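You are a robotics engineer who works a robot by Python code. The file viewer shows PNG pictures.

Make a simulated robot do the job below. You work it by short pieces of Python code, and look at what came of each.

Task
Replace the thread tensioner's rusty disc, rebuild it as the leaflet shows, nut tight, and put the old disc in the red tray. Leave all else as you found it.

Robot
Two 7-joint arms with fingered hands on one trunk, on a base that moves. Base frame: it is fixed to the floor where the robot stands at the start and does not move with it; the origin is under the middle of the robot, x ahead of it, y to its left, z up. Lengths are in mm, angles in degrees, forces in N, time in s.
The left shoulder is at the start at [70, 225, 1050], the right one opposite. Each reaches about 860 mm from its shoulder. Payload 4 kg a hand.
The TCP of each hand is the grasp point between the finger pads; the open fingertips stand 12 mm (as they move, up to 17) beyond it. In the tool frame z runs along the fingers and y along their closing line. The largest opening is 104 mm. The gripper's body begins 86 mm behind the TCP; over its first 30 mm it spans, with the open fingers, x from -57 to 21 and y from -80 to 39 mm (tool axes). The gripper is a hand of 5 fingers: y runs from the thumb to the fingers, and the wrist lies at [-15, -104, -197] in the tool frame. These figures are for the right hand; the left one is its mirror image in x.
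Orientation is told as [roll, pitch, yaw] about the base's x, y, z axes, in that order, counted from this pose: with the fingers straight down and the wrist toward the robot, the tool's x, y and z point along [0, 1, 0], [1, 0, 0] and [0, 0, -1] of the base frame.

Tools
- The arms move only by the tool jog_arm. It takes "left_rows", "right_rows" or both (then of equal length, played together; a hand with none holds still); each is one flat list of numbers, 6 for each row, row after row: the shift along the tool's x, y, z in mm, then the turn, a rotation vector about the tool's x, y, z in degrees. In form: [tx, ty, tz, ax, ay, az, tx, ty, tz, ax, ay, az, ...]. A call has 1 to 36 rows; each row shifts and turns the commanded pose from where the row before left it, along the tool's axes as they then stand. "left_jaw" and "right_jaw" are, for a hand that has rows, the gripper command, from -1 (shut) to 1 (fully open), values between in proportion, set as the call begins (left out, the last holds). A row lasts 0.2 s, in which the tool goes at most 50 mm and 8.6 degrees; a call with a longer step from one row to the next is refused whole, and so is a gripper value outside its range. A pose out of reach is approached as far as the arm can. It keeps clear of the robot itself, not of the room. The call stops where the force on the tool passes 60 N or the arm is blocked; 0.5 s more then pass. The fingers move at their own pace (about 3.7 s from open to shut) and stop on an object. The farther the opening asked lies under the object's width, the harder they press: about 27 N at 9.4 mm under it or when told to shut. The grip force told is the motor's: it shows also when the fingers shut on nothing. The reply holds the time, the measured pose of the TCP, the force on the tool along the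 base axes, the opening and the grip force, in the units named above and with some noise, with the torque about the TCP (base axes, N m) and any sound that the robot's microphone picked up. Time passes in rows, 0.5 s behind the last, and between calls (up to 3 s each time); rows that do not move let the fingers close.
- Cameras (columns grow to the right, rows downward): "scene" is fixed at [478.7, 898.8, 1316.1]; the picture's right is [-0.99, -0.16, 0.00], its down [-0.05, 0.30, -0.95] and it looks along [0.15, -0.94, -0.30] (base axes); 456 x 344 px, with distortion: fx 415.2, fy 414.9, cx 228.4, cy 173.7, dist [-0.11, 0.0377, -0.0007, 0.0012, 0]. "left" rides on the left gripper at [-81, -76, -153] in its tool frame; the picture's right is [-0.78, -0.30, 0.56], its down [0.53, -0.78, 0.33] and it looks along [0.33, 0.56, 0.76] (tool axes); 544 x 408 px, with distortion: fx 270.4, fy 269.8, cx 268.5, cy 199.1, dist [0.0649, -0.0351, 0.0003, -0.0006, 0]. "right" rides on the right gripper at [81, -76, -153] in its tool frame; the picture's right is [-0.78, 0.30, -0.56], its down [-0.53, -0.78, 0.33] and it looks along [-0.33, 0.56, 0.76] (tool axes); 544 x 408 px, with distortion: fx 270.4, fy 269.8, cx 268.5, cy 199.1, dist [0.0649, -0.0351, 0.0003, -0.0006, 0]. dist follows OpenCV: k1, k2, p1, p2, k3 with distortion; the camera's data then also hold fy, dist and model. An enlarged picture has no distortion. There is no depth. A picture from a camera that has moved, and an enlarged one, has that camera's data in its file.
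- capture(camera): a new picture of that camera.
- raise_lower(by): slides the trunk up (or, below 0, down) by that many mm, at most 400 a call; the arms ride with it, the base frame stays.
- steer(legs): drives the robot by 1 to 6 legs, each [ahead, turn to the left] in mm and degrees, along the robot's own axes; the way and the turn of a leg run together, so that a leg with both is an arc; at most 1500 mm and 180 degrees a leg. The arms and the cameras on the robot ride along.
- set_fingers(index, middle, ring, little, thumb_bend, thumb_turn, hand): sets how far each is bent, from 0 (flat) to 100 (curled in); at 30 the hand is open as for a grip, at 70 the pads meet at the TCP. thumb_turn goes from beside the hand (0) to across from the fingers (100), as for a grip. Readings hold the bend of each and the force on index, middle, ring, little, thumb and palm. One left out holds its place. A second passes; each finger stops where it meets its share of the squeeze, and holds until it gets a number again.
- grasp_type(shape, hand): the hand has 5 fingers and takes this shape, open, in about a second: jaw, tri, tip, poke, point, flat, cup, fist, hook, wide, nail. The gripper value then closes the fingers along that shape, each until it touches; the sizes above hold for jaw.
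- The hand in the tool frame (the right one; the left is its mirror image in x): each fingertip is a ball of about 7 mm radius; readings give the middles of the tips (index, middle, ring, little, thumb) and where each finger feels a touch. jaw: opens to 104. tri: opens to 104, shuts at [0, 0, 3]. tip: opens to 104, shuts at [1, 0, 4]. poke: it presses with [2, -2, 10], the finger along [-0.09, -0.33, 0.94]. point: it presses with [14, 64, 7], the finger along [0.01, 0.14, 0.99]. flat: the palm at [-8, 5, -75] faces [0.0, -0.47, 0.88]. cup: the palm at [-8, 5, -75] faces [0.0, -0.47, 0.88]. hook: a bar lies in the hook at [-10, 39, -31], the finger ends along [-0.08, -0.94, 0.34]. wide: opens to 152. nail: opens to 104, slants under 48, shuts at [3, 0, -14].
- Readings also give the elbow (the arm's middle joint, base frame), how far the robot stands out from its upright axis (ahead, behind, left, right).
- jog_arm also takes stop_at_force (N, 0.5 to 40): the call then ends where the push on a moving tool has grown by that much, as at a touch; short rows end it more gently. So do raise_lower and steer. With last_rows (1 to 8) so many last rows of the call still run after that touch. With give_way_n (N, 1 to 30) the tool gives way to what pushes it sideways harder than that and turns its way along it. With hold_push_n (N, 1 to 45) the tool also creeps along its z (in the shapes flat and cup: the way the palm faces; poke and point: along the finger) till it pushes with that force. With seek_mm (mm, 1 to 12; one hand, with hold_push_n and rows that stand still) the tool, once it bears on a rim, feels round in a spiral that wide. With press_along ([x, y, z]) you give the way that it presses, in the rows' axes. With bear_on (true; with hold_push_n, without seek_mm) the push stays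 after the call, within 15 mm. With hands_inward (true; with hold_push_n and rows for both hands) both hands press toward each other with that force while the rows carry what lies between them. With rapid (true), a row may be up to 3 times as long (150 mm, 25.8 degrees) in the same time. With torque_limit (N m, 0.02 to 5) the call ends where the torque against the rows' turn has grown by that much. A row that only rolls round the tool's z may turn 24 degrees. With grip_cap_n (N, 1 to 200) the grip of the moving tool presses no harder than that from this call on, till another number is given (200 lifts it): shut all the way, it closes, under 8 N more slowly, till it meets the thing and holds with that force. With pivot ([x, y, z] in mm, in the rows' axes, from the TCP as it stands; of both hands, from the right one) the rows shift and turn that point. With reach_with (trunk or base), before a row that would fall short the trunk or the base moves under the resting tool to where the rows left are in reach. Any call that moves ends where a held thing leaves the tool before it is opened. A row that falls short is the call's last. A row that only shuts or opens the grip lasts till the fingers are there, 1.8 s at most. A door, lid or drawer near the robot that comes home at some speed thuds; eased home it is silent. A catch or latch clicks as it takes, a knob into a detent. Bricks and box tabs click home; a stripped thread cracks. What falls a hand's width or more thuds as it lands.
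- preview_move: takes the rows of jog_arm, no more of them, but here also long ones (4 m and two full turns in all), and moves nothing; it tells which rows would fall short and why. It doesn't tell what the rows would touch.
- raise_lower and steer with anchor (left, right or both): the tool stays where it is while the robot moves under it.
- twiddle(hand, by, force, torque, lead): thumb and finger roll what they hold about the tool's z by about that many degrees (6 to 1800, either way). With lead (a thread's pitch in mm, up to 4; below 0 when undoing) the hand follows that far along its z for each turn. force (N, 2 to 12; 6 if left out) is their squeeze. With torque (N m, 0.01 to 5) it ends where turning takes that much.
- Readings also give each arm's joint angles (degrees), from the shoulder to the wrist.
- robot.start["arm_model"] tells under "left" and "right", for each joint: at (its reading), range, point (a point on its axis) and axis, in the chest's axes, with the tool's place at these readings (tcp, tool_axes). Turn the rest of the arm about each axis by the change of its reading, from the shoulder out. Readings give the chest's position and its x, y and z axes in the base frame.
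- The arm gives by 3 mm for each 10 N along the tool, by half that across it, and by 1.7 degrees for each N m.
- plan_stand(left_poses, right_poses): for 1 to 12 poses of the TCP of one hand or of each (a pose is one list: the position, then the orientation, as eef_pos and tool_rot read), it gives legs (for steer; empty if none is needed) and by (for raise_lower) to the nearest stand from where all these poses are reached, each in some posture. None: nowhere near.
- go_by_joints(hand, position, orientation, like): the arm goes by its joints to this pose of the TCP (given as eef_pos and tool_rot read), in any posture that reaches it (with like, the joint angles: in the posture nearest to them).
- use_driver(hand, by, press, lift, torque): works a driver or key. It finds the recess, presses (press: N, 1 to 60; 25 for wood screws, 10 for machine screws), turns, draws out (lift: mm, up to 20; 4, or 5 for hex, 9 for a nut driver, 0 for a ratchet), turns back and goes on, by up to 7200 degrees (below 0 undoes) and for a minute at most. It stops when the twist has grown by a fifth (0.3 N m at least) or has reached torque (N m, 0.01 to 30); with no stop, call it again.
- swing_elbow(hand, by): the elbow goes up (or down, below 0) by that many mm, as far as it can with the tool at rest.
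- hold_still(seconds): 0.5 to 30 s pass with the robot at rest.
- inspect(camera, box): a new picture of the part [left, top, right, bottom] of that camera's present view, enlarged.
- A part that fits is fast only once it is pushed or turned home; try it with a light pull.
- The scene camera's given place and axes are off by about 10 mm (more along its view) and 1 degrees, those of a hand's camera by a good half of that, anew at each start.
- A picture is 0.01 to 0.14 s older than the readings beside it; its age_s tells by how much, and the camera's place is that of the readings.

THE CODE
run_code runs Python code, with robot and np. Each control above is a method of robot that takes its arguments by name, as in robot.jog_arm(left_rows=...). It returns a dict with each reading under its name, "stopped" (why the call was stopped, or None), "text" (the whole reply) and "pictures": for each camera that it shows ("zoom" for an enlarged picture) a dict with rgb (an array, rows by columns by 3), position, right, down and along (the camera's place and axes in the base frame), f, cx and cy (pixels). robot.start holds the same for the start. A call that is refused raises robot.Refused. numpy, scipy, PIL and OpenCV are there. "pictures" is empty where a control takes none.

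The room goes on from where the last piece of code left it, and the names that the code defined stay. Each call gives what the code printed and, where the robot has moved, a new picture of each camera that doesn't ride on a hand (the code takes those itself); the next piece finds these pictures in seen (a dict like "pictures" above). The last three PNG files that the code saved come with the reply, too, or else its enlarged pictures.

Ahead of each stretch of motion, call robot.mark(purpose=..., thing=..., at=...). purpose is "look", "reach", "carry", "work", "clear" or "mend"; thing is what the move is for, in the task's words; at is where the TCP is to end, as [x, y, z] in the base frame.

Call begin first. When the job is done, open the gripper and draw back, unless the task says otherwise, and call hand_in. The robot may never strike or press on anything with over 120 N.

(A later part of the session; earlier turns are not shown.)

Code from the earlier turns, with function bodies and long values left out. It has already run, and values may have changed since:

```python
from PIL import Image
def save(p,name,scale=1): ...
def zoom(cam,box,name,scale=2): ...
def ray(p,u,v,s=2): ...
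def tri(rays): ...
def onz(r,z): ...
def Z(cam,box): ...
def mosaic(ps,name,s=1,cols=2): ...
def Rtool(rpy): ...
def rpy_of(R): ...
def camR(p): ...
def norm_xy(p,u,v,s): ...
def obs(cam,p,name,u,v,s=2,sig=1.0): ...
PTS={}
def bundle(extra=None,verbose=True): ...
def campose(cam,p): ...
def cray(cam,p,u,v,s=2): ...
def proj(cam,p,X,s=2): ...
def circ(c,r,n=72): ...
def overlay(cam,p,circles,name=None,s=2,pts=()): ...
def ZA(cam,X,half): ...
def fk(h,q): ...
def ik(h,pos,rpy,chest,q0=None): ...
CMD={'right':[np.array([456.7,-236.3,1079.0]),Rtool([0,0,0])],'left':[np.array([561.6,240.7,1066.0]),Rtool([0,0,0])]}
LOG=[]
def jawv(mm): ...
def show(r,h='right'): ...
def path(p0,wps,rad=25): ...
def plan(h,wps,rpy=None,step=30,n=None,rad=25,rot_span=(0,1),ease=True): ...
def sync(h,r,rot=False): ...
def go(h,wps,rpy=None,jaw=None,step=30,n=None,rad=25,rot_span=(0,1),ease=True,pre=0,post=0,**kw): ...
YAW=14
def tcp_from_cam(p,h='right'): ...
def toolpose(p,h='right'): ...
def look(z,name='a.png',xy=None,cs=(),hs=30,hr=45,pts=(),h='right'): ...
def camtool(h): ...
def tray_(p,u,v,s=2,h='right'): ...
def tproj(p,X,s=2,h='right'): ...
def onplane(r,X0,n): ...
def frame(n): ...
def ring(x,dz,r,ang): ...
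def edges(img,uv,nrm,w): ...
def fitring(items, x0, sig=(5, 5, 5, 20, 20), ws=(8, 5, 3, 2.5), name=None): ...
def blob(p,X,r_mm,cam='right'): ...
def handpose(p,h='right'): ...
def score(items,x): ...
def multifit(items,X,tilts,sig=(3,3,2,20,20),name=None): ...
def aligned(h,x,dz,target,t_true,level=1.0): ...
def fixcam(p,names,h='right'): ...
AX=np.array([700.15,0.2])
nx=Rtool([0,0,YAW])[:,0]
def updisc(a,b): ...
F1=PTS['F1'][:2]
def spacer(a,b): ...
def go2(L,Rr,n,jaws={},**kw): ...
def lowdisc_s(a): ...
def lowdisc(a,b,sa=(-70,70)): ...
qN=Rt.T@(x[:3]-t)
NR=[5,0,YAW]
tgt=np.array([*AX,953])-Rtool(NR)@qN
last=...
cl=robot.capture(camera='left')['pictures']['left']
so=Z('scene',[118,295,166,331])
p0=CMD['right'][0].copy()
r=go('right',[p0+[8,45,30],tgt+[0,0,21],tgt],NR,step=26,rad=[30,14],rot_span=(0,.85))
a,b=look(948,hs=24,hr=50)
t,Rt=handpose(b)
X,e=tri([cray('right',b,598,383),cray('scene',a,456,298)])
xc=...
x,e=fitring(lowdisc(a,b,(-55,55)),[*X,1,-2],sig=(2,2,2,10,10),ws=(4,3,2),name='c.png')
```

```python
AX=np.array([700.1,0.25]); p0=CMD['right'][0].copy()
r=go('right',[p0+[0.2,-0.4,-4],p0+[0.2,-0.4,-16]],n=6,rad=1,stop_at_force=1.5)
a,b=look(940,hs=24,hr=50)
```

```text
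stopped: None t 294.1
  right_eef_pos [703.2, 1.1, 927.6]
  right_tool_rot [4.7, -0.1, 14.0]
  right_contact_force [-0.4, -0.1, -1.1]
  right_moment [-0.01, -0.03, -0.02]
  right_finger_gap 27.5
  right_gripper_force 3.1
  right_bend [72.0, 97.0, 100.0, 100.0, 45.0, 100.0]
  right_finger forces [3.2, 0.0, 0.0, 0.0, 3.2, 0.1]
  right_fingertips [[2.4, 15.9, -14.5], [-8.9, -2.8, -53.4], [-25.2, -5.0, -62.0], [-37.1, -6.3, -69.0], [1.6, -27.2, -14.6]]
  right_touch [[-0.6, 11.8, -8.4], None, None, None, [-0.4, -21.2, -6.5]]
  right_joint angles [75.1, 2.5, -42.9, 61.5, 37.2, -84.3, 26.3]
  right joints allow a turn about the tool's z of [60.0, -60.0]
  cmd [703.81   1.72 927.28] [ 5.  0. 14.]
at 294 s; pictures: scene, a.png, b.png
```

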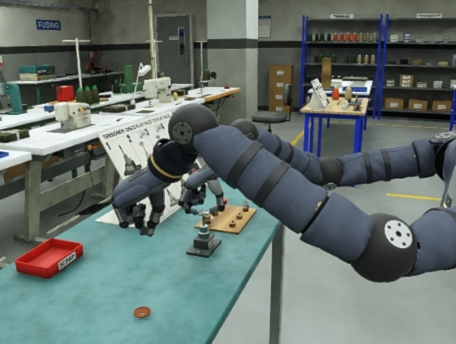

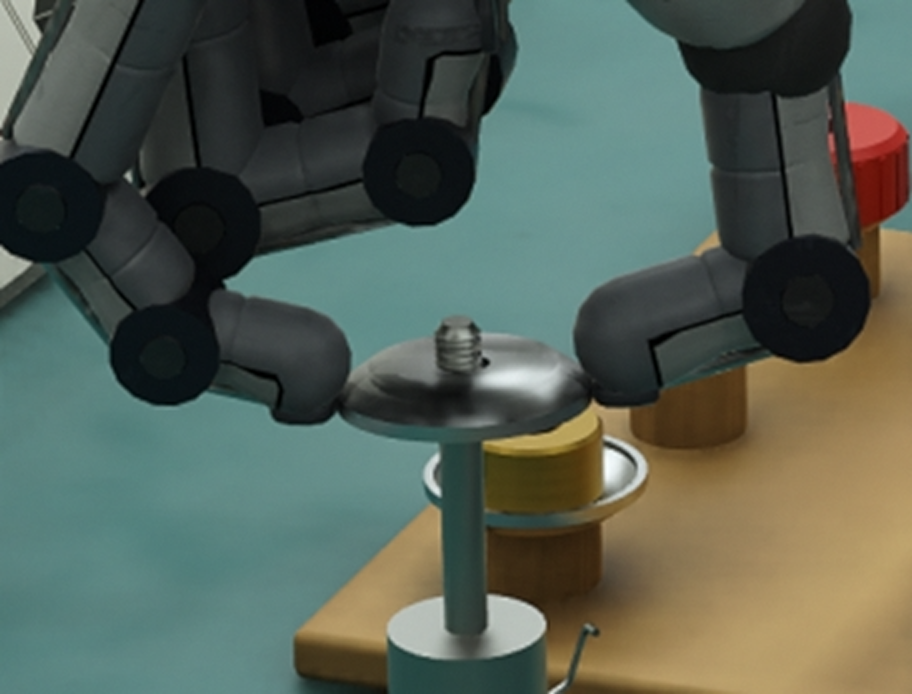

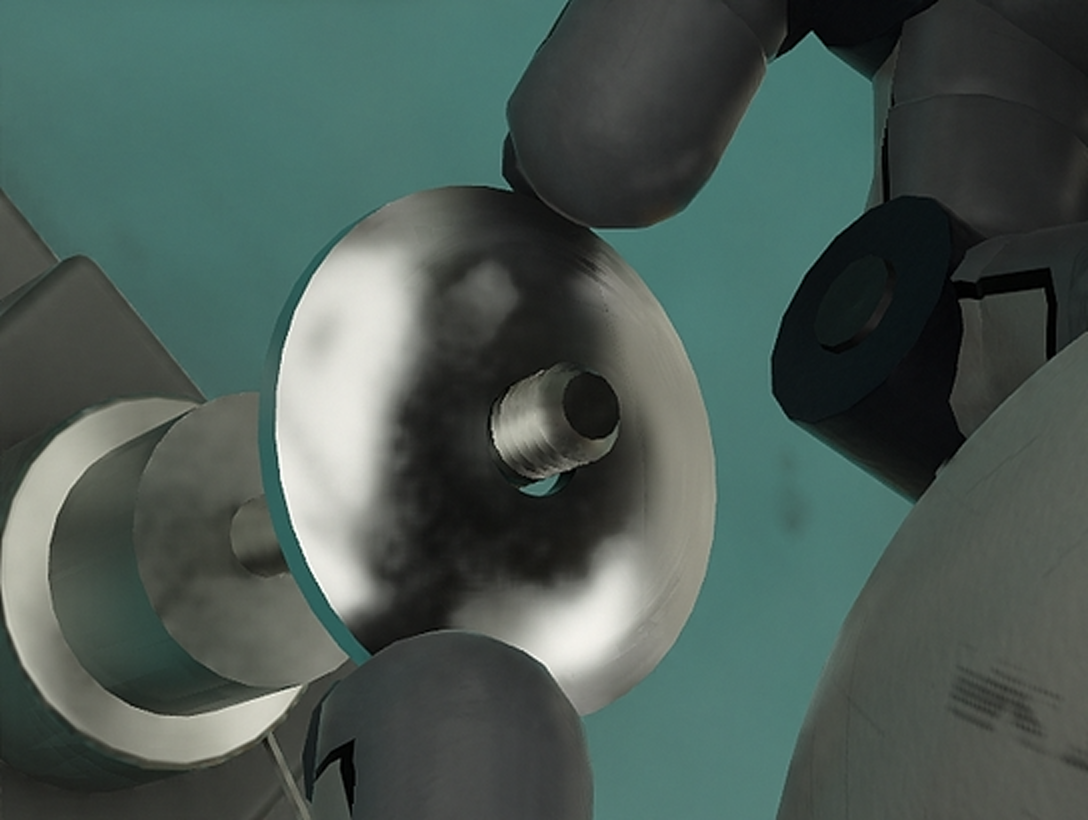

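```python
p0=CMD['right'][0].copy()
r=go('right',[p0+[0.5,0.3,-5],p0+[0.7,0.3,-35.6]],n=8,rad=2,ease=False,stop_at_force=2)
a,b=look(905,hs=26,hr=50)
if not r['stopped']:
    robot.mark(purpose='clear',thing='new disc',at=[704,2,955])
    r=robot.jog_arm(right_rows=[0.]*6*2,right_jaw=jawv(46)); show(r)
    Image.open('a.png').save('c.png')
    a,b=look(905,hs=26,hr=50,cs=[([*AX,897.9],16.5)])
```

```text
stopped: stopped in row 4 (right hand): the force on the tool changed by as much as was asked; the commanded pose now lies on the row's line, as far along as the tool got t 295.5
  right_eef_pos [704.7, 1.8, 919.5]
  right_tool_rot [4.7, -0.1, 14.0]
  right_contact_force [1.3, -0.4, 1.0]
  right_moment [0.02, -0.01, -0.01]
  right_finger_gap 27.6
  right_gripper_force 3.3
  right_bend [72.0, 97.0, 100.0, 100.0, 45.0, 100.0]
  right_finger forces [3.5, 0.0, 0.1, 0.0, 3.4, 0.0]
  right_fingertips [[2.4, 15.9, -14.5], [-8.9, -2.8, -53.4], [-25.2, -5.0, -62.0], [-37.1, -6.3, -69.0], [1.6, -27.2, -14.6]]
  right_touch [[-0.7, 10.4, -8.8], None, None, None, [0.3, -20.7, -6.9]]
  right_joint angles [74.4, 2.5, -43.0, 61.5, 36.8, -83.6, 26.3]
  right joints allow a turn about the tool's z of [60.0, -60.0]
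  stopped in row 4 (right hand) the force on the tool changed by as much as was asked; the commanded pose now lies on the row's line, as far along as the tool got
  cmd [704.7   1.8 919.5] [ 5.  0. 14.]
at 295 s; pictures: scene, a.png, b.png
```

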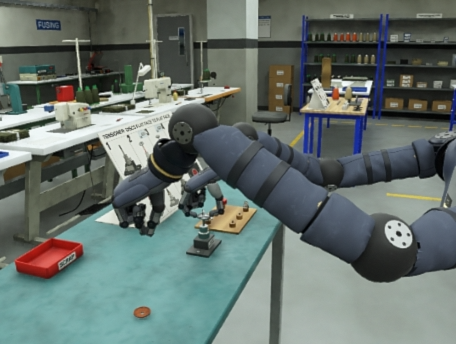

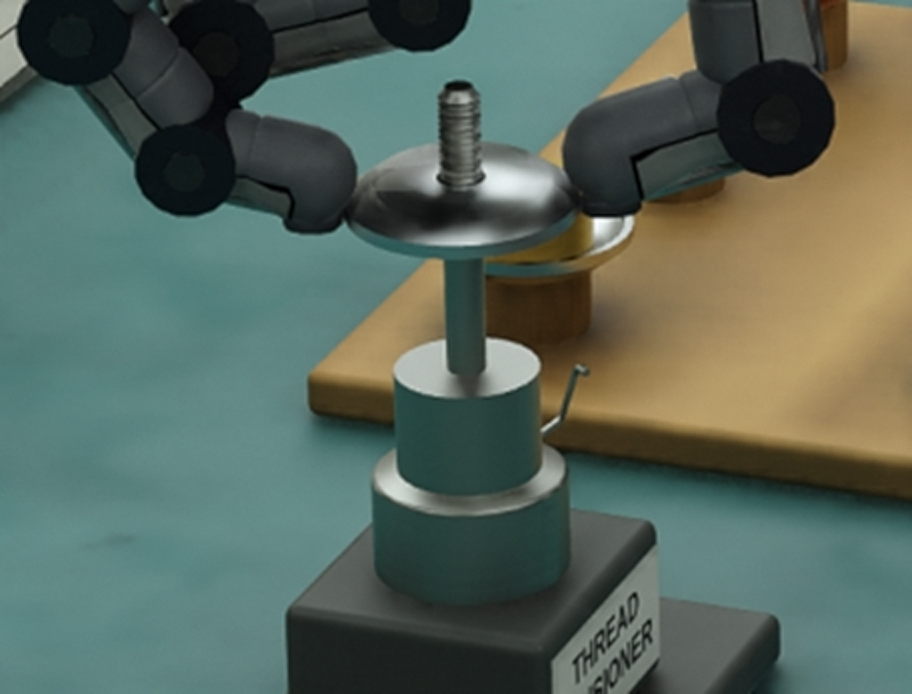

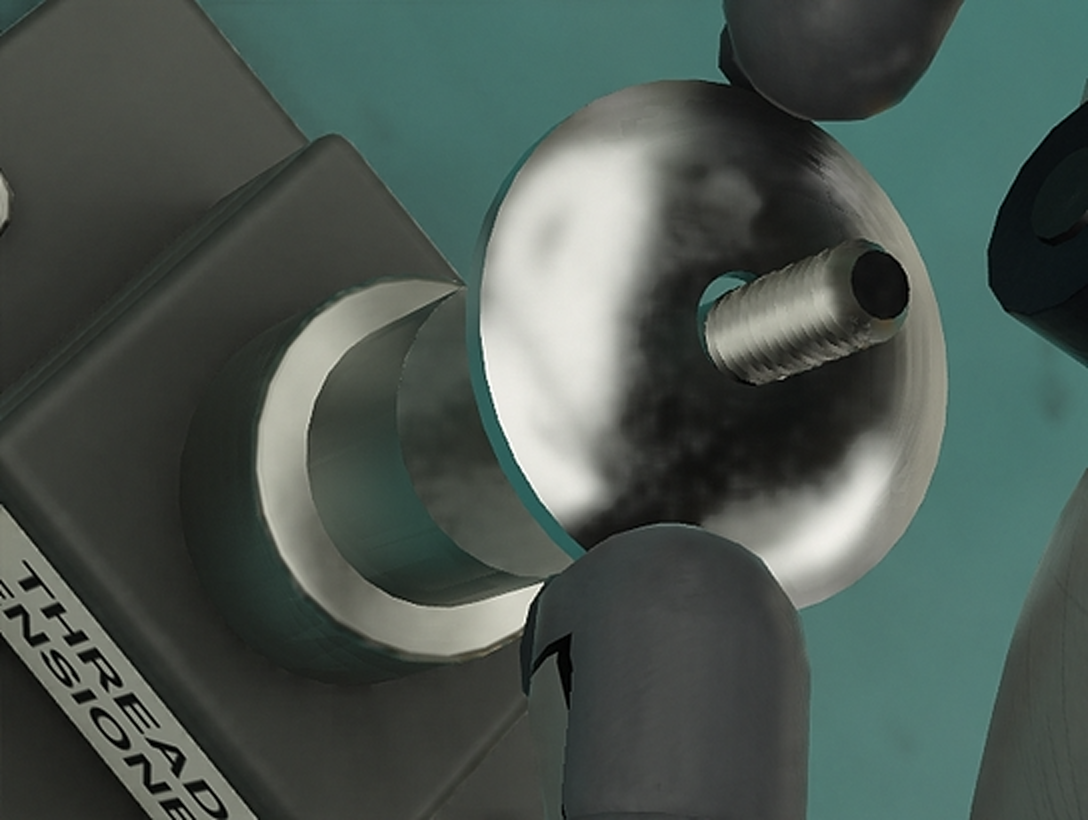

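```python
zh=onplane(cray('scene',a,460,178),[*AX,0],nx)[2]; print(zh)
p0=CMD['right'][0].copy()
r=go('right',[p0+[-0.2,-0.4,-3],p0+[-0.2,-0.4,903.2-zh]],n=6,rad=1,ease=False,stop_at_force=4)
a,b=look(905,hs=26,hr=50)
if r['right_eef_pos'][2]<895:
    robot.mark(purpose='clear',thing='new disc',at=[704,2,955])
    r=robot.jog_arm(right_rows=[0.]*6*2,right_jaw=jawv(46)); show(r)
    Image.open('a.png').save('c.png')
    a,b=look(905,hs=26,hr=50,cs=[([*AX,897.9],16.5)])
    fixcam(b,['s+','s-','N1','F2']); t,Rt=handpose(b); print(t,rpy_of(Rt))
```

```text
930.1066978736517
stopped: None t 297.2
  right_eef_pos [704.5, 2.3, 891.4]
  right_tool_rot [4.7, 0.0, 14.0]
  right_contact_force [0.0, -0.3, 0.3]
  right_moment [0.01, -0.03, 0.0]
  right_finger_gap 27.6
  right_gripper_force 3.0
  right_bend [72.0, 97.0, 100.0, 100.0, 45.0, 100.0]
  right_finger forces [3.4, 0.1, 0.0, 0.0, 3.4, 0.0]
  right_fingertips [[2.4, 15.9, -14.5], [-8.9, -2.8, -53.4], [-25.2, -5.0, -62.0], [-37.1, -6.3, -69.0], [1.6, -27.2, -14.6]]
  right_touch [[0.4, 11.2, -8.0], None, None, None, [0.2, -20.7, -6.5]]
  right_joint angles [71.4, 3.0, -43.7, 62.5, 35.7, -81.6, 26.6]
  right joints allow a turn about the tool's z of [70.0, -60.0]
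  cmd [704.5    1.4  892.59] [ 5.  0. 14.]
stopped: None t 298.7
  right_eef_pos [704.6, 2.3, 891.9]
  right_tool_rot [4.7, -0.1, 14.0]
  right_contact_force [0.2, 0.0, 0.3]
  right_mean force [0.11, -0.04, 0.12]
  right_moment [0.02, 0.0, -0.03]
  right_finger_gap 47.2
  right_gripper_force 0.0
  right_bend [61.0, 93.0, 96.0, 97.0, 39.0, 100.0]
  right_finger forces [0.0, 0.0, 0.0, 0.1, 0.0, 0.0]
  right_fingertips [[1.6, 29.8, -13.0], [-9.1, -4.2, -46.6], [-24.9, -5.9, -56.7], [-36.0, -6.5, -62.4], [1.6, -30.8, -13.6]]
  right_joint angles [71.4, 3.0, -43.7, 62.5, 35.7, -81.6, 26.6]
  right joints allow a turn about the tool's z of [70.0, -60.0]
  cmd [704.5    1.4  892.59] [ 5.  0. 14.]
fix ['s+'] [-0.35  0.36 -0.2   0.01  0.01  0.  ] res 0.2
[704.83   1.32 891.81] [ 4.67 -0.07 14.05]
at 299 s; pictures: scene, c.png, a.png, b.png
```

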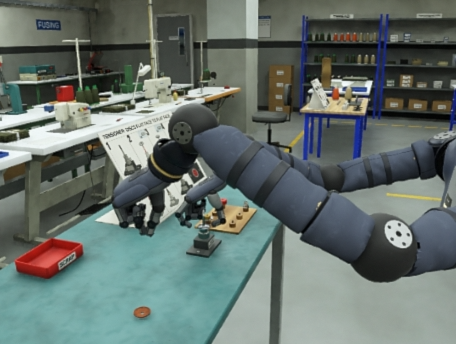

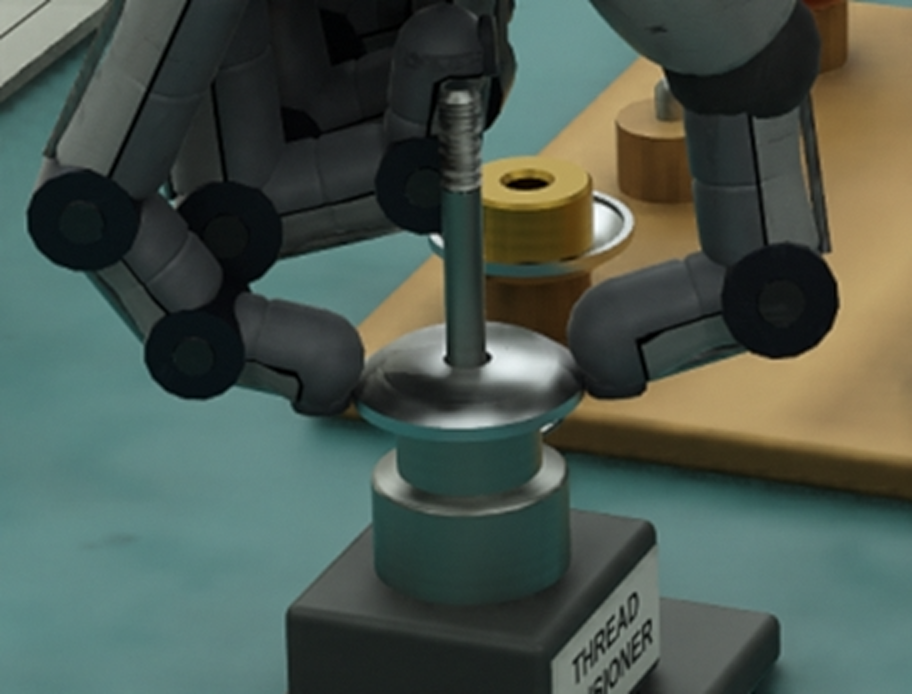

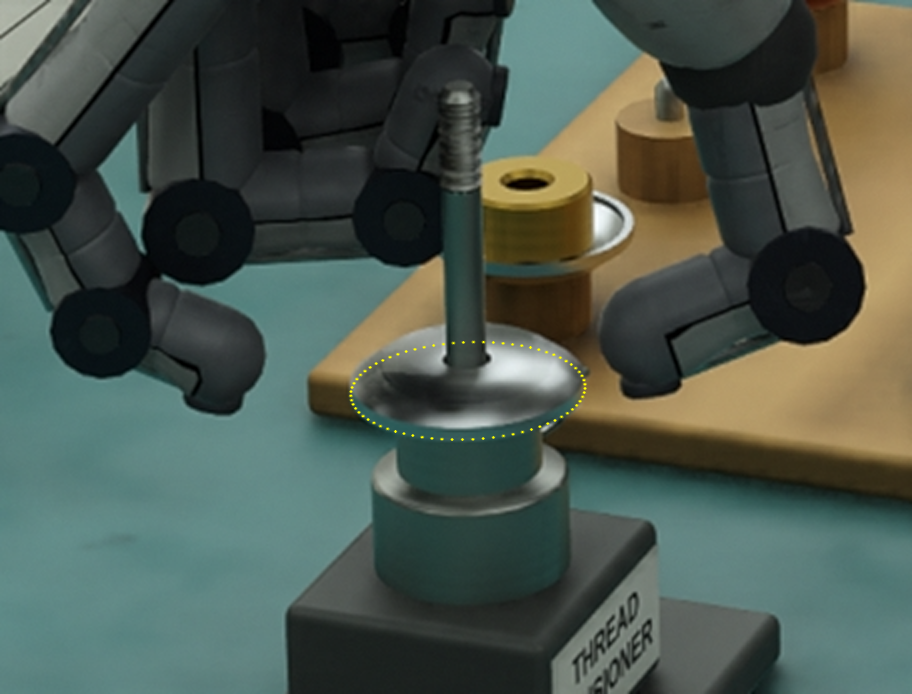

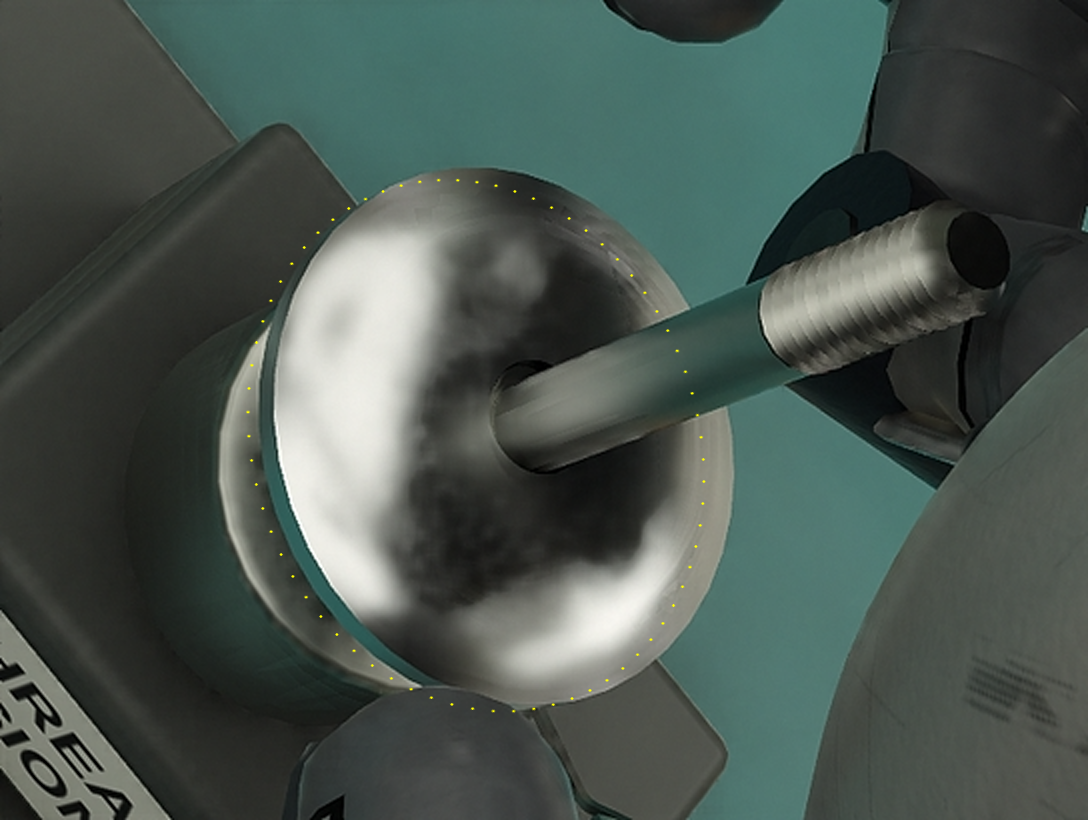

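```python
CMD['right'][0]=np.array([704.7,1.7,891.9]); p0=CMD['right'][0].copy()
DR=[10.3,-1.5,YAW]; M=np.array([0,-0.6,3.3]); dM=Rtool(DR)@M
r=go('right',[p0+[1,-4,52],np.array([*F1,925])-dM],DR,step=36,rad=35,rot_span=(.15,1))
robot.mark(purpose='reach',thing='upper disc with spacer',at=[float(v) for v in np.array([*F1,864.3])-dM])
r=robot.grasp_type(shape='tip',hand='right')
r=go('right',np.array([*F1,882])-dM,n=9,jaw=42)
a,b=look(872,xy=F1,hs=24)
fixcam(b,['N1','N2','F2','s-']); t,Rt=handpose(b); print(t,rpy_of(Rt),t+Rt@M)
x=multifit(updisc(a,b),[721.3,-136,865.2],[(0,0),(1,1)],sig=(2,2,1,1,1),name='c.png'); print(x)
xs=multifit(spacer(a,b),x[:3]+[0,0,8.2],[(0,0),(1,1)],sig=(2,2,1,1,1)); print(xs)
```

```text
stopped: None t 300.7
  right_eef_pos [721.7, -135.4, 928.1]
  right_tool_rot [10.2, -1.7, 13.9]
  right_contact_force [-0.2, 0.7, 0.0]
  right_moment [-0.01, -0.04, 0.0]
  right_finger_gap 47.2
  right_gripper_force 0.0
  right_bend [61.0, 93.0, 95.0, 96.0, 39.0, 100.0]
  right_finger forces [0.1, 0.1, 0.1, 0.0, 0.1, 0.0]
  right_fingertips [[1.6, 29.8, -13.0], [-9.1, -4.2, -46.6], [-25.4, -7.2, -54.3], [-36.0, -8.3, -62.0], [1.6, -30.8, -13.6]]
  right_joint angles [70.5, 16.7, -32.6, 65.5, 45.8, -83.1, 14.3]
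  right joints allow a turn about the tool's z of [90.0, -50.0]
  cmd [ 721.51 -136.6   928.26] [10.3 -1.5 14. ]
stopped: None t 304.0
  right_eef_pos [721.4, -136.7, 885.3]
  right_tool_rot [10.2, -1.7, 13.8]
  right_contact_force [0.2, -0.8, -0.3]
  right_moment [-0.02, 0.01, 0.01]
  right_finger_gap 40.3
  right_gripper_force 0.1
  right_bend [53.0, 93.0, 95.0, 96.0, 55.0, 100.0]
  right_finger forces [0.0, 0.1, 0.1, 0.1, 0.0, 0.1]
  right_fingertips [[0.5, 27.7, 3.7], [-9.1, -4.2, -46.6], [-25.4, -7.2, -54.3], [-37.0, -7.6, -61.3], [-0.2, -29.4, 2.2]]
  right_joint angles [65.7, 17.3, -32.9, 66.6, 44.7, -79.3, 13.9]
  right joints allow a turn about the tool's z of [90.0, -50.0]
  cmd [ 721.51 -136.6   885.26] [10.3 -1.5 14. ]
fix ['N1', 's-'] [ 1.31  0.52  0.25  0.01 -0.03 -0.03] res 1.0
[ 721.73 -136.62  883.86] [10.17 -1.75 13.95] [ 721.1  -136.17  880.59]
   5.73 0.23 [ 721.43 -135.73  864.4    -0.22    0.57]
   5.73 0.24 [ 721.41 -135.73  864.43   -0.06    0.71]
[ 721.44 -135.73  864.39   -0.22    0.58]
   4.88 0.23 [ 721.8  -135.78  871.93    0.05    0.06]
   4.88 0.22 [ 721.8  -135.78  871.93   -0.12   -0.12]
[ 721.8  -135.78  871.93   -0.12   -0.11]
at 304 s; pictures: scene, a.png, b.png, c.png
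```

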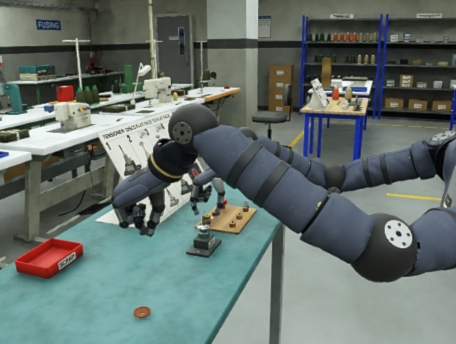

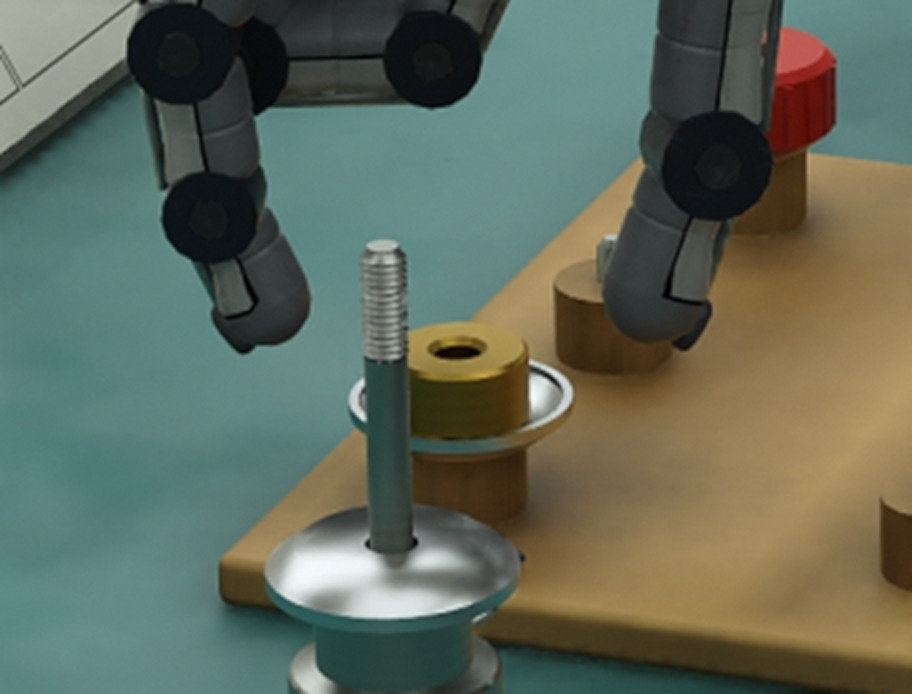

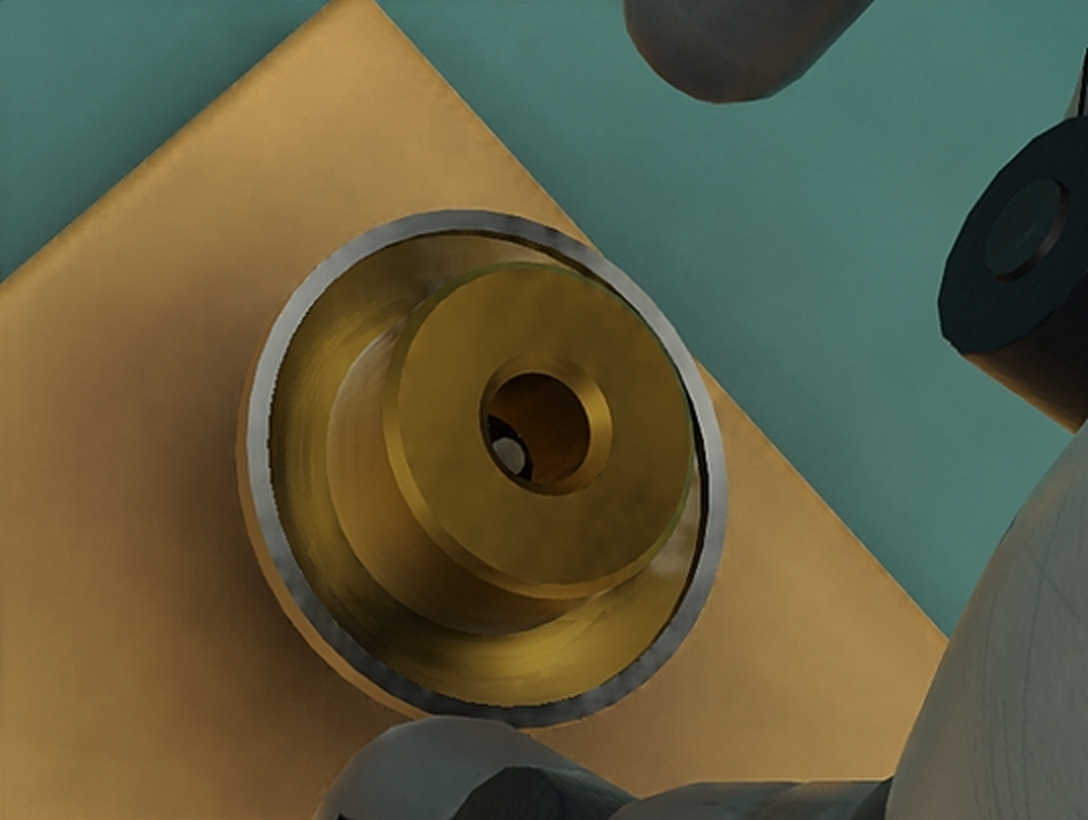

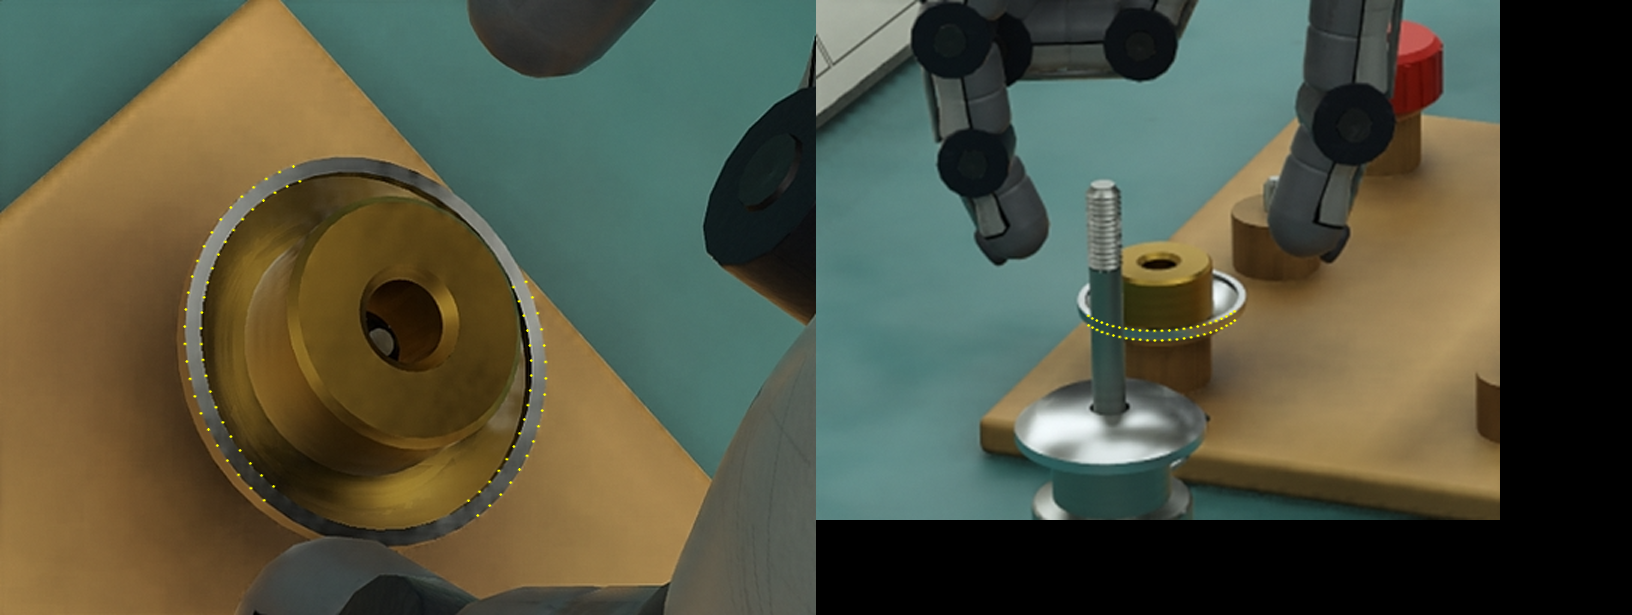

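```python
Ti=onplane(cray('scene',a,265,301),t+Rt@M,nx); Tt=onplane(cray('scene',a,655,290),t+Rt@M,nx); print(Ti,Tt,(Ti+Tt)/2)
m_now=((Ti+Tt)/2*2+t+Rt@M)/3; print(m_now)
r=go('right',CMD['right'][0]+np.array([721.5,-135.75,863.2])-m_now,step=10)
r=robot.jog_arm(right_rows=[0.]*6*3,right_jaw=-1,grip_cap_n=4); show(r)
a,b=look(866,xy=F1,hs=24)
fixcam(b,['N1','N2','F2','s-']); t,Rt=handpose(b); print(t,rpy_of(Rt),t+Rt@M)
x=multifit(updisc(a,b),x[:3],[(0,0),(1,1)],sig=(2,2,1,5,5)); print(x)
xs=multifit(spacer(a,b),x[:3]+[0.3,0,7.55],[(0,0),(1,1)],sig=(2,2,1,5,5)); print(xs)
```

```text
[ 748.84 -129.26  880.42] [ 693.17 -143.14  879.67] [ 721.01 -136.2   880.05]
[ 721.04 -136.19  880.23]
stopped: None t 305.0
  right_eef_pos [721.6, -137.0, 867.7]
  right_tool_rot [10.2, -1.7, 13.8]
  right_contact_force [-0.5, -0.4, -0.2]
  right_moment [0.0, -0.01, -0.03]
  right_finger_gap 40.3
  right_gripper_force 0.0
  right_bend [53.0, 93.0, 95.0, 96.0, 55.0, 100.0]
  right_finger forces [0.0, 0.0, 0.0, 0.0, 0.0, 0.0]
  right_fingertips [[0.5, 27.7, 3.7], [-9.1, -4.2, -46.6], [-25.4, -7.2, -54.3], [-37.0, -7.6, -61.3], [-0.2, -29.4, 2.2]]
  right_joint angles [64.4, 18.1, -34.5, 66.7, 45.4, -77.0, 14.2]
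  right joints allow a turn about the tool's z of [90.0, -50.0]
  cmd [ 721.97 -136.16  868.23] [10.3 -1.5 14. ]
stopped: None t 306.6
  right_eef_pos [721.5, -136.8, 867.9]
  right_tool_rot [10.2, -1.7, 13.8]
  right_contact_force [-0.7, 0.6, -1.0]
  right_mean force [-0.11, -0.18, 0.07]
  right_moment [0.03, -0.04, 0.01]
  right_finger_gap 25.9
  right_gripper_force 4.2
  right_bend [58.0, 97.0, 99.0, 100.0, 60.0, 100.0]
  right_finger forces [4.3, 0.0, 0.1, 0.0, 4.3, 0.0]
  right_fingertips [[-0.9, 22.0, 4.0], [-9.1, -3.0, -54.2], [-25.0, -7.4, -61.3], [-35.8, -7.4, -67.4], [-0.5, -21.7, 2.9]]
  right_touch [[-0.3, 16.5, 3.9], None, None, None, [0.7, -16.1, 4.1]]
  right_joint angles [64.4, 18.1, -34.5, 66.7, 45.4, -77.0, 14.2]
  right joints allow a turn about the tool's z of [90.0, -50.0]
  cmd [ 721.97 -136.16  868.23] [10.3 -1.5 14. ]
fix ['N1', 's-'] [ 0.39  0.92 -0.42  0.01 -0.    0.01] res 0.4
[ 721.93 -136.91  867.4 ] [10.18 -1.7  13.89] [ 721.3  -136.46  864.13]
   5.6 0.24 [ 722.3  -135.4   864.42   -0.48    0.59]
   5.6 0.23 [ 722.3  -135.4   864.43   -0.43    0.62]
[ 722.29 -135.4   864.43   -0.43    0.64]
   4.73 0.24 [ 722.28 -135.63  871.99   -0.17    0.27]
   4.73 0.24 [ 722.29 -135.63  871.99   -0.17    0.28]
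[ 722.28 -135.63  871.99   -0.15    0.32]
at 307 s; pictures: scene, a.png, b.png
```

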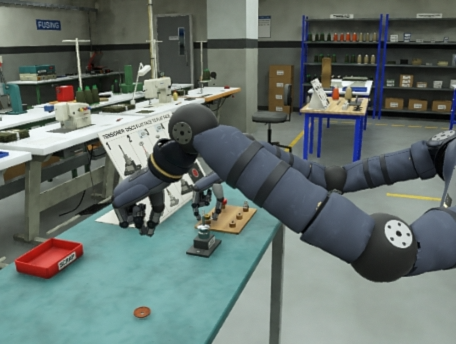

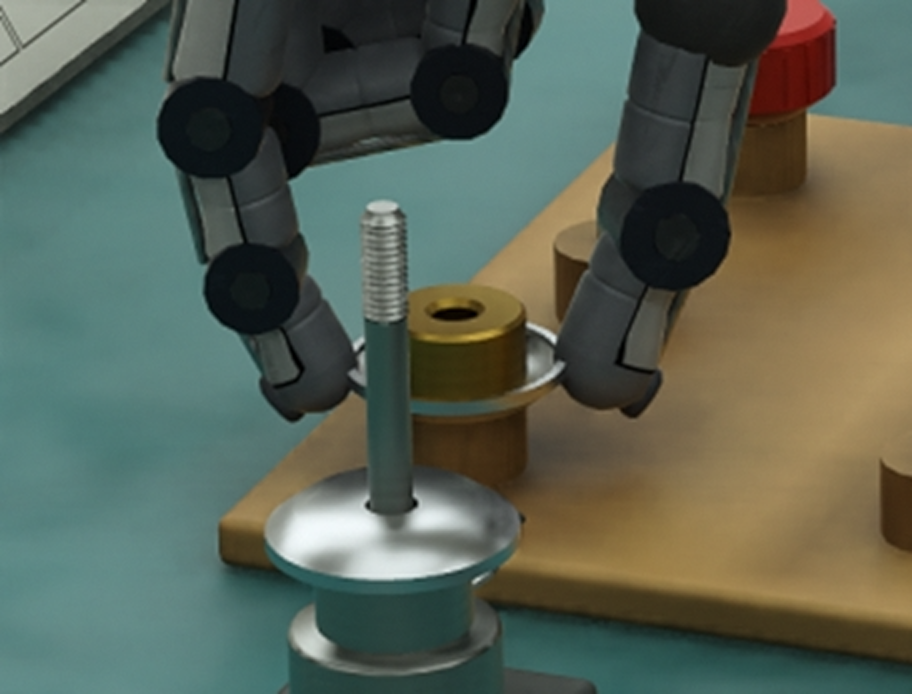

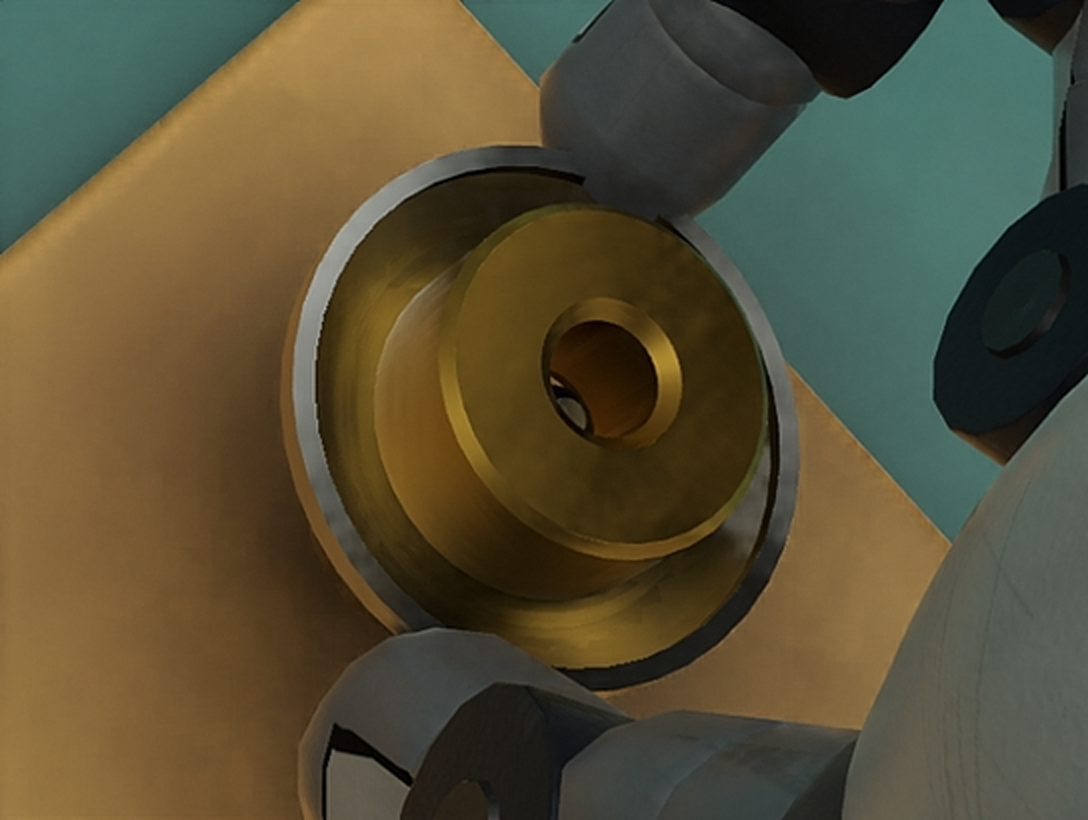

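```python
p0=CMD['right'][0].copy(); dD=x[:3]-p0; qD=Rt.T@(x[:3]-t)
tgt=np.array([*AX,953.5])-dD
robot.mark(purpose='carry',thing='upper disc with spacer',at=[float(tgt[0]),float(tgt[1]),911])
r=go('right',[p0+[-0.6,-0.3,100],tgt+[0,0,20],tgt],step=27,rad=[75,14],grip_cap_n=3.5)
a,b=look(950,hs=24,hr=50)
fixcam(b,['s+','s-','N1','F2','F1']); t,Rt=handpose(b); print(t,rpy_of(Rt),t+Rt@qD)
x=multifit(updisc(a,b),t+Rt@qD,[(0,0),(0,3),(0,-3),(3,0),(-3,0)],name='c.png'); print(x)
xs=multifit(spacer(a,b),ring(x,7.55,0,[0])[0],[tuple(x[3:])],sig=(2,2,1,5,5)); print(xs)
```

```text
stopped: None t 309.7
  right_eef_pos [699.9, -0.5, 956.8]
  right_tool_rot [10.1, -1.7, 13.8]
  right_contact_force [-0.2, -0.3, -0.8]
  right_moment [-0.05, -0.02, 0.02]
  right_finger_gap 26.0
  right_gripper_force 3.8
  right_bend [58.0, 98.0, 100.0, 100.0, 61.0, 100.0]
  right_finger forces [3.6, 0.0, 0.1, 0.1, 3.7, 0.1]
  right_fingertips [[-0.9, 22.0, 4.0], [-8.9, -3.9, -54.4], [-25.1, -6.3, -62.2], [-36.6, -7.0, -67.1], [-0.5, -21.7, 2.9]]
  right_touch [[0.8, 16.8, 3.6], None, None, None, [0.1, -15.2, 3.5]]
  right_joint angles [75.2, 3.6, -38.5, 64.2, 39.3, -85.2, 27.1]
  right joints allow a turn about the tool's z of [70.0, -60.0]
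  cmd [699.78  -0.51 957.3 ] [10.3 -1.5 14. ]
fix ['s+', 's-', 'F2', 'F1'] [-0.05  0.29 -0.35  0.03  0.   -0.  ] res 2.3
[701.18  -0.76 955.15] [10.14 -1.66 13.83] [701.54   0.74 952.18]
   6.84 0.24 [701.08   1.39 952.87  -0.53   0.6 ]
   6.84 0.22 [701.08   1.39 952.87  -0.5    0.61]
   6.84 0.22 [701.08   1.39 952.87  -0.54   0.57]
[701.08   1.39 952.88  -0.53   0.62]
   5.22 0.25 [700.9    1.4  960.69   0.84   0.79]
[700.9    1.4  960.69   0.82   0.82]
at 310 s; pictures: scene, a.png, b.png, c.png
```

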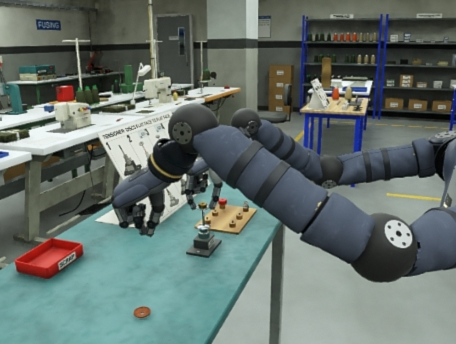

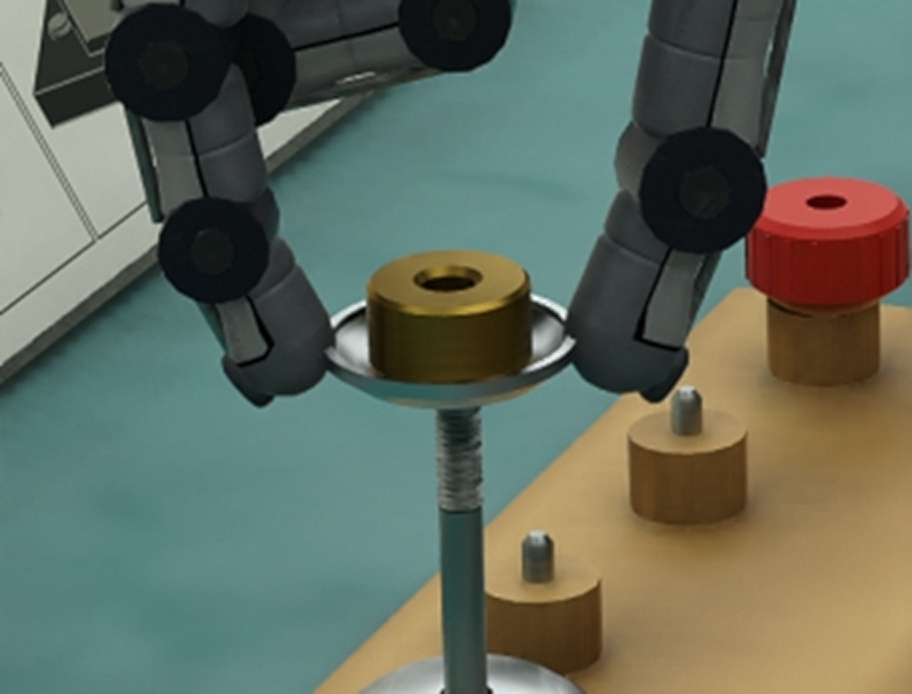

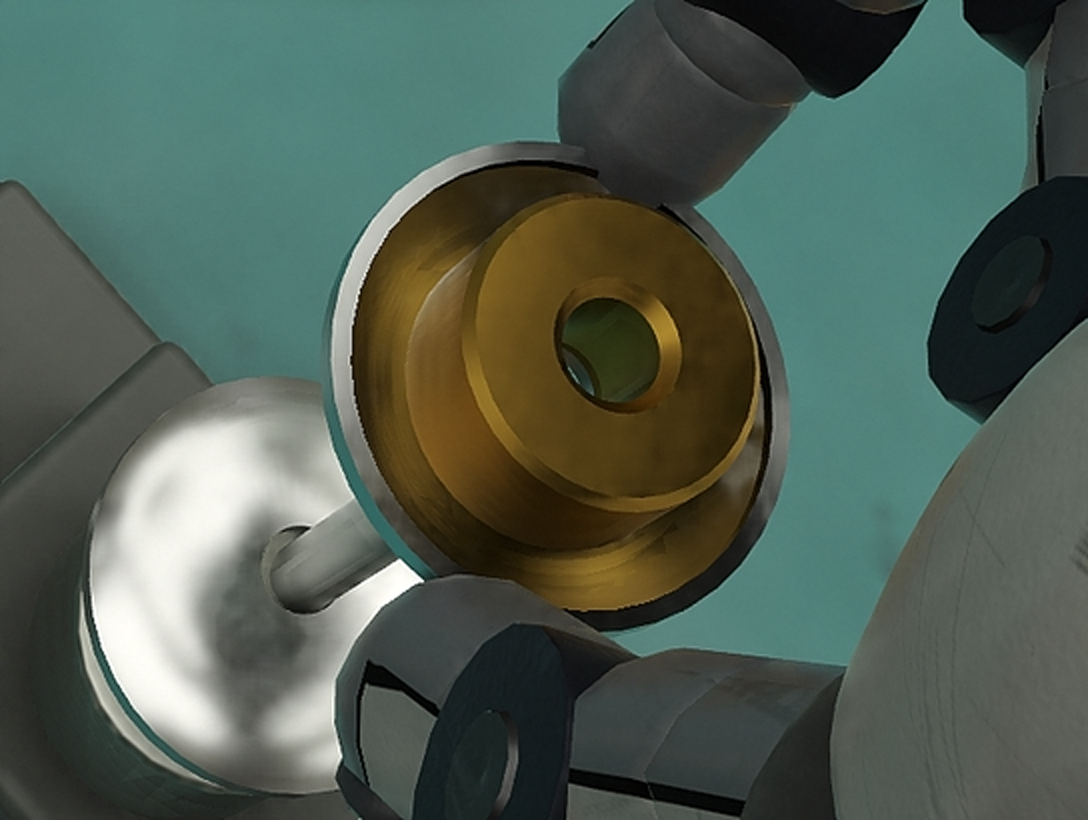

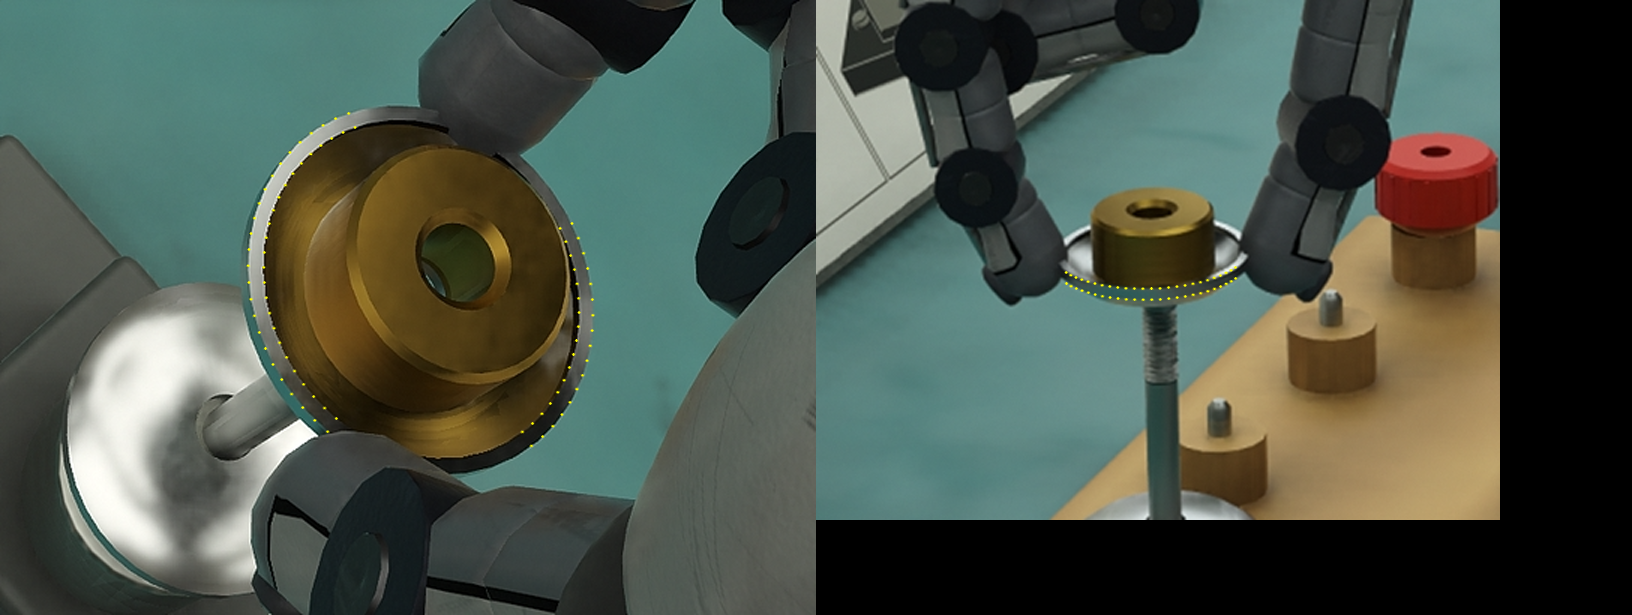

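```python
print('lower disc hole',onz(cray('right',b,303,570),902.8))
qD=Rt.T@(x[:3]-t)
r=go('right',CMD['right'][0]+[-0.6,-1.1,-2.6],n=2)
a,b=look(948,hs=24,hr=50)
fixcam(b,['s+','s-','N1','F2','F1']); t,Rt=handpose(b)
x=multifit(updisc(a,b),t+Rt@qD,[(0,0),(0,2),(0,-2)]); print(x)
xs=multifit(spacer(a,b),ring(x,7.6,0,[0])[0],[tuple(x[3:])],sig=(2,2,1,5,5)); print(xs)
err=AX-(x[:2]+xs[:2])/2; print('err',err)
if np.linalg.norm(err)<1.2:
    p0=CMD['right'][0].copy()
    r=go('right',[p0+[*err,-1],p0+[*err,-16]],n=7,rad=.3,stop_at_force=2.5)
    a,b=look(935,hs=24,hr=50)
```

```text
lower disc hole [700.21   0.62 902.8 ]
stopped: None t 310.3
  right_eef_pos [699.4, -1.1, 954.6]
  right_tool_rot [10.2, -1.7, 13.8]
  right_contact_force [0.1, -0.4, -0.7]
  right_moment [-0.03, 0.02, 0.0]
  right_finger_gap 26.0
  right_gripper_force 3.6
  right_bend [58.0, 98.0, 100.0, 100.0, 61.0, 100.0]
  right_finger forces [3.7, 0.1, 0.1, 0.1, 3.7, 0.0]
  right_fingertips [[-0.9, 22.0, 4.0], [-8.9, -3.9, -54.4], [-25.1, -6.3, -62.2], [-36.6, -7.0, -67.1], [-0.5, -21.7, 2.9]]
  right_touch [[0.3, 17.6, 4.0], None, None, None, [0.0, -16.0, 4.1]]
  right_joint angles [74.7, 3.9, -38.5, 65.0, 39.3, -85.2, 27.3]
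  right joints allow a turn about the tool's z of [70.0, -60.0]
  cmd [699.18  -1.61 954.7 ] [10.3 -1.5 14. ]
fix ['s+', 's-', 'F2', 'F1'] [ 0.67  0.85  0.52  0.04 -0.03 -0.04] res 2.3
   6.76 0.21 [700.     0.18 951.18  -0.76   0.84]
   6.76 0.22 [700.     0.18 951.19  -0.77   0.83]
   6.76 0.2 [699.99   0.18 951.19  -0.72   0.84]
[700.     0.18 951.19  -0.75   0.85]
   5.14 0.24 [699.82   0.19 958.94  -0.04   1.02]
[699.82   0.19 958.94  -0.05   1.01]
err [0.19 0.07]
stopped: None t 312.2
  right_eef_pos [698.5, -1.1, 938.2]
  right_tool_rot [10.2, -1.7, 13.8]
  right_contact_force [-0.3, -0.1, -0.4]
  right_moment [0.01, 0.01, -0.02]
  right_finger_gap 26.9
  right_gripper_force 3.7
  right_bend [58.0, 98.0, 100.0, 100.0, 60.0, 100.0]
  right_finger forces [4.1, 0.0, 0.0, 0.0, 4.0, 0.0]
  right_fingertips [[-0.9, 22.0, 4.0], [-8.9, -3.9, -54.4], [-25.1, -6.3, -62.2], [-36.6, -7.0, -67.1], [-0.5, -21.7, 2.9]]
  right_touch [[1.5, 16.6, 4.4], None, None, None, [-0.6, -15.4, 3.5]]
  right_joint angles [72.8, 4.3, -38.9, 65.8, 38.7, -84.1, 27.4]
  right joints allow a turn about the tool's z of [70.0, -60.0]
  cmd [699.37  -1.54 938.7 ] [10.3 -1.5 14. ]
at 312 s; pictures: scene, a.png, b.png
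```

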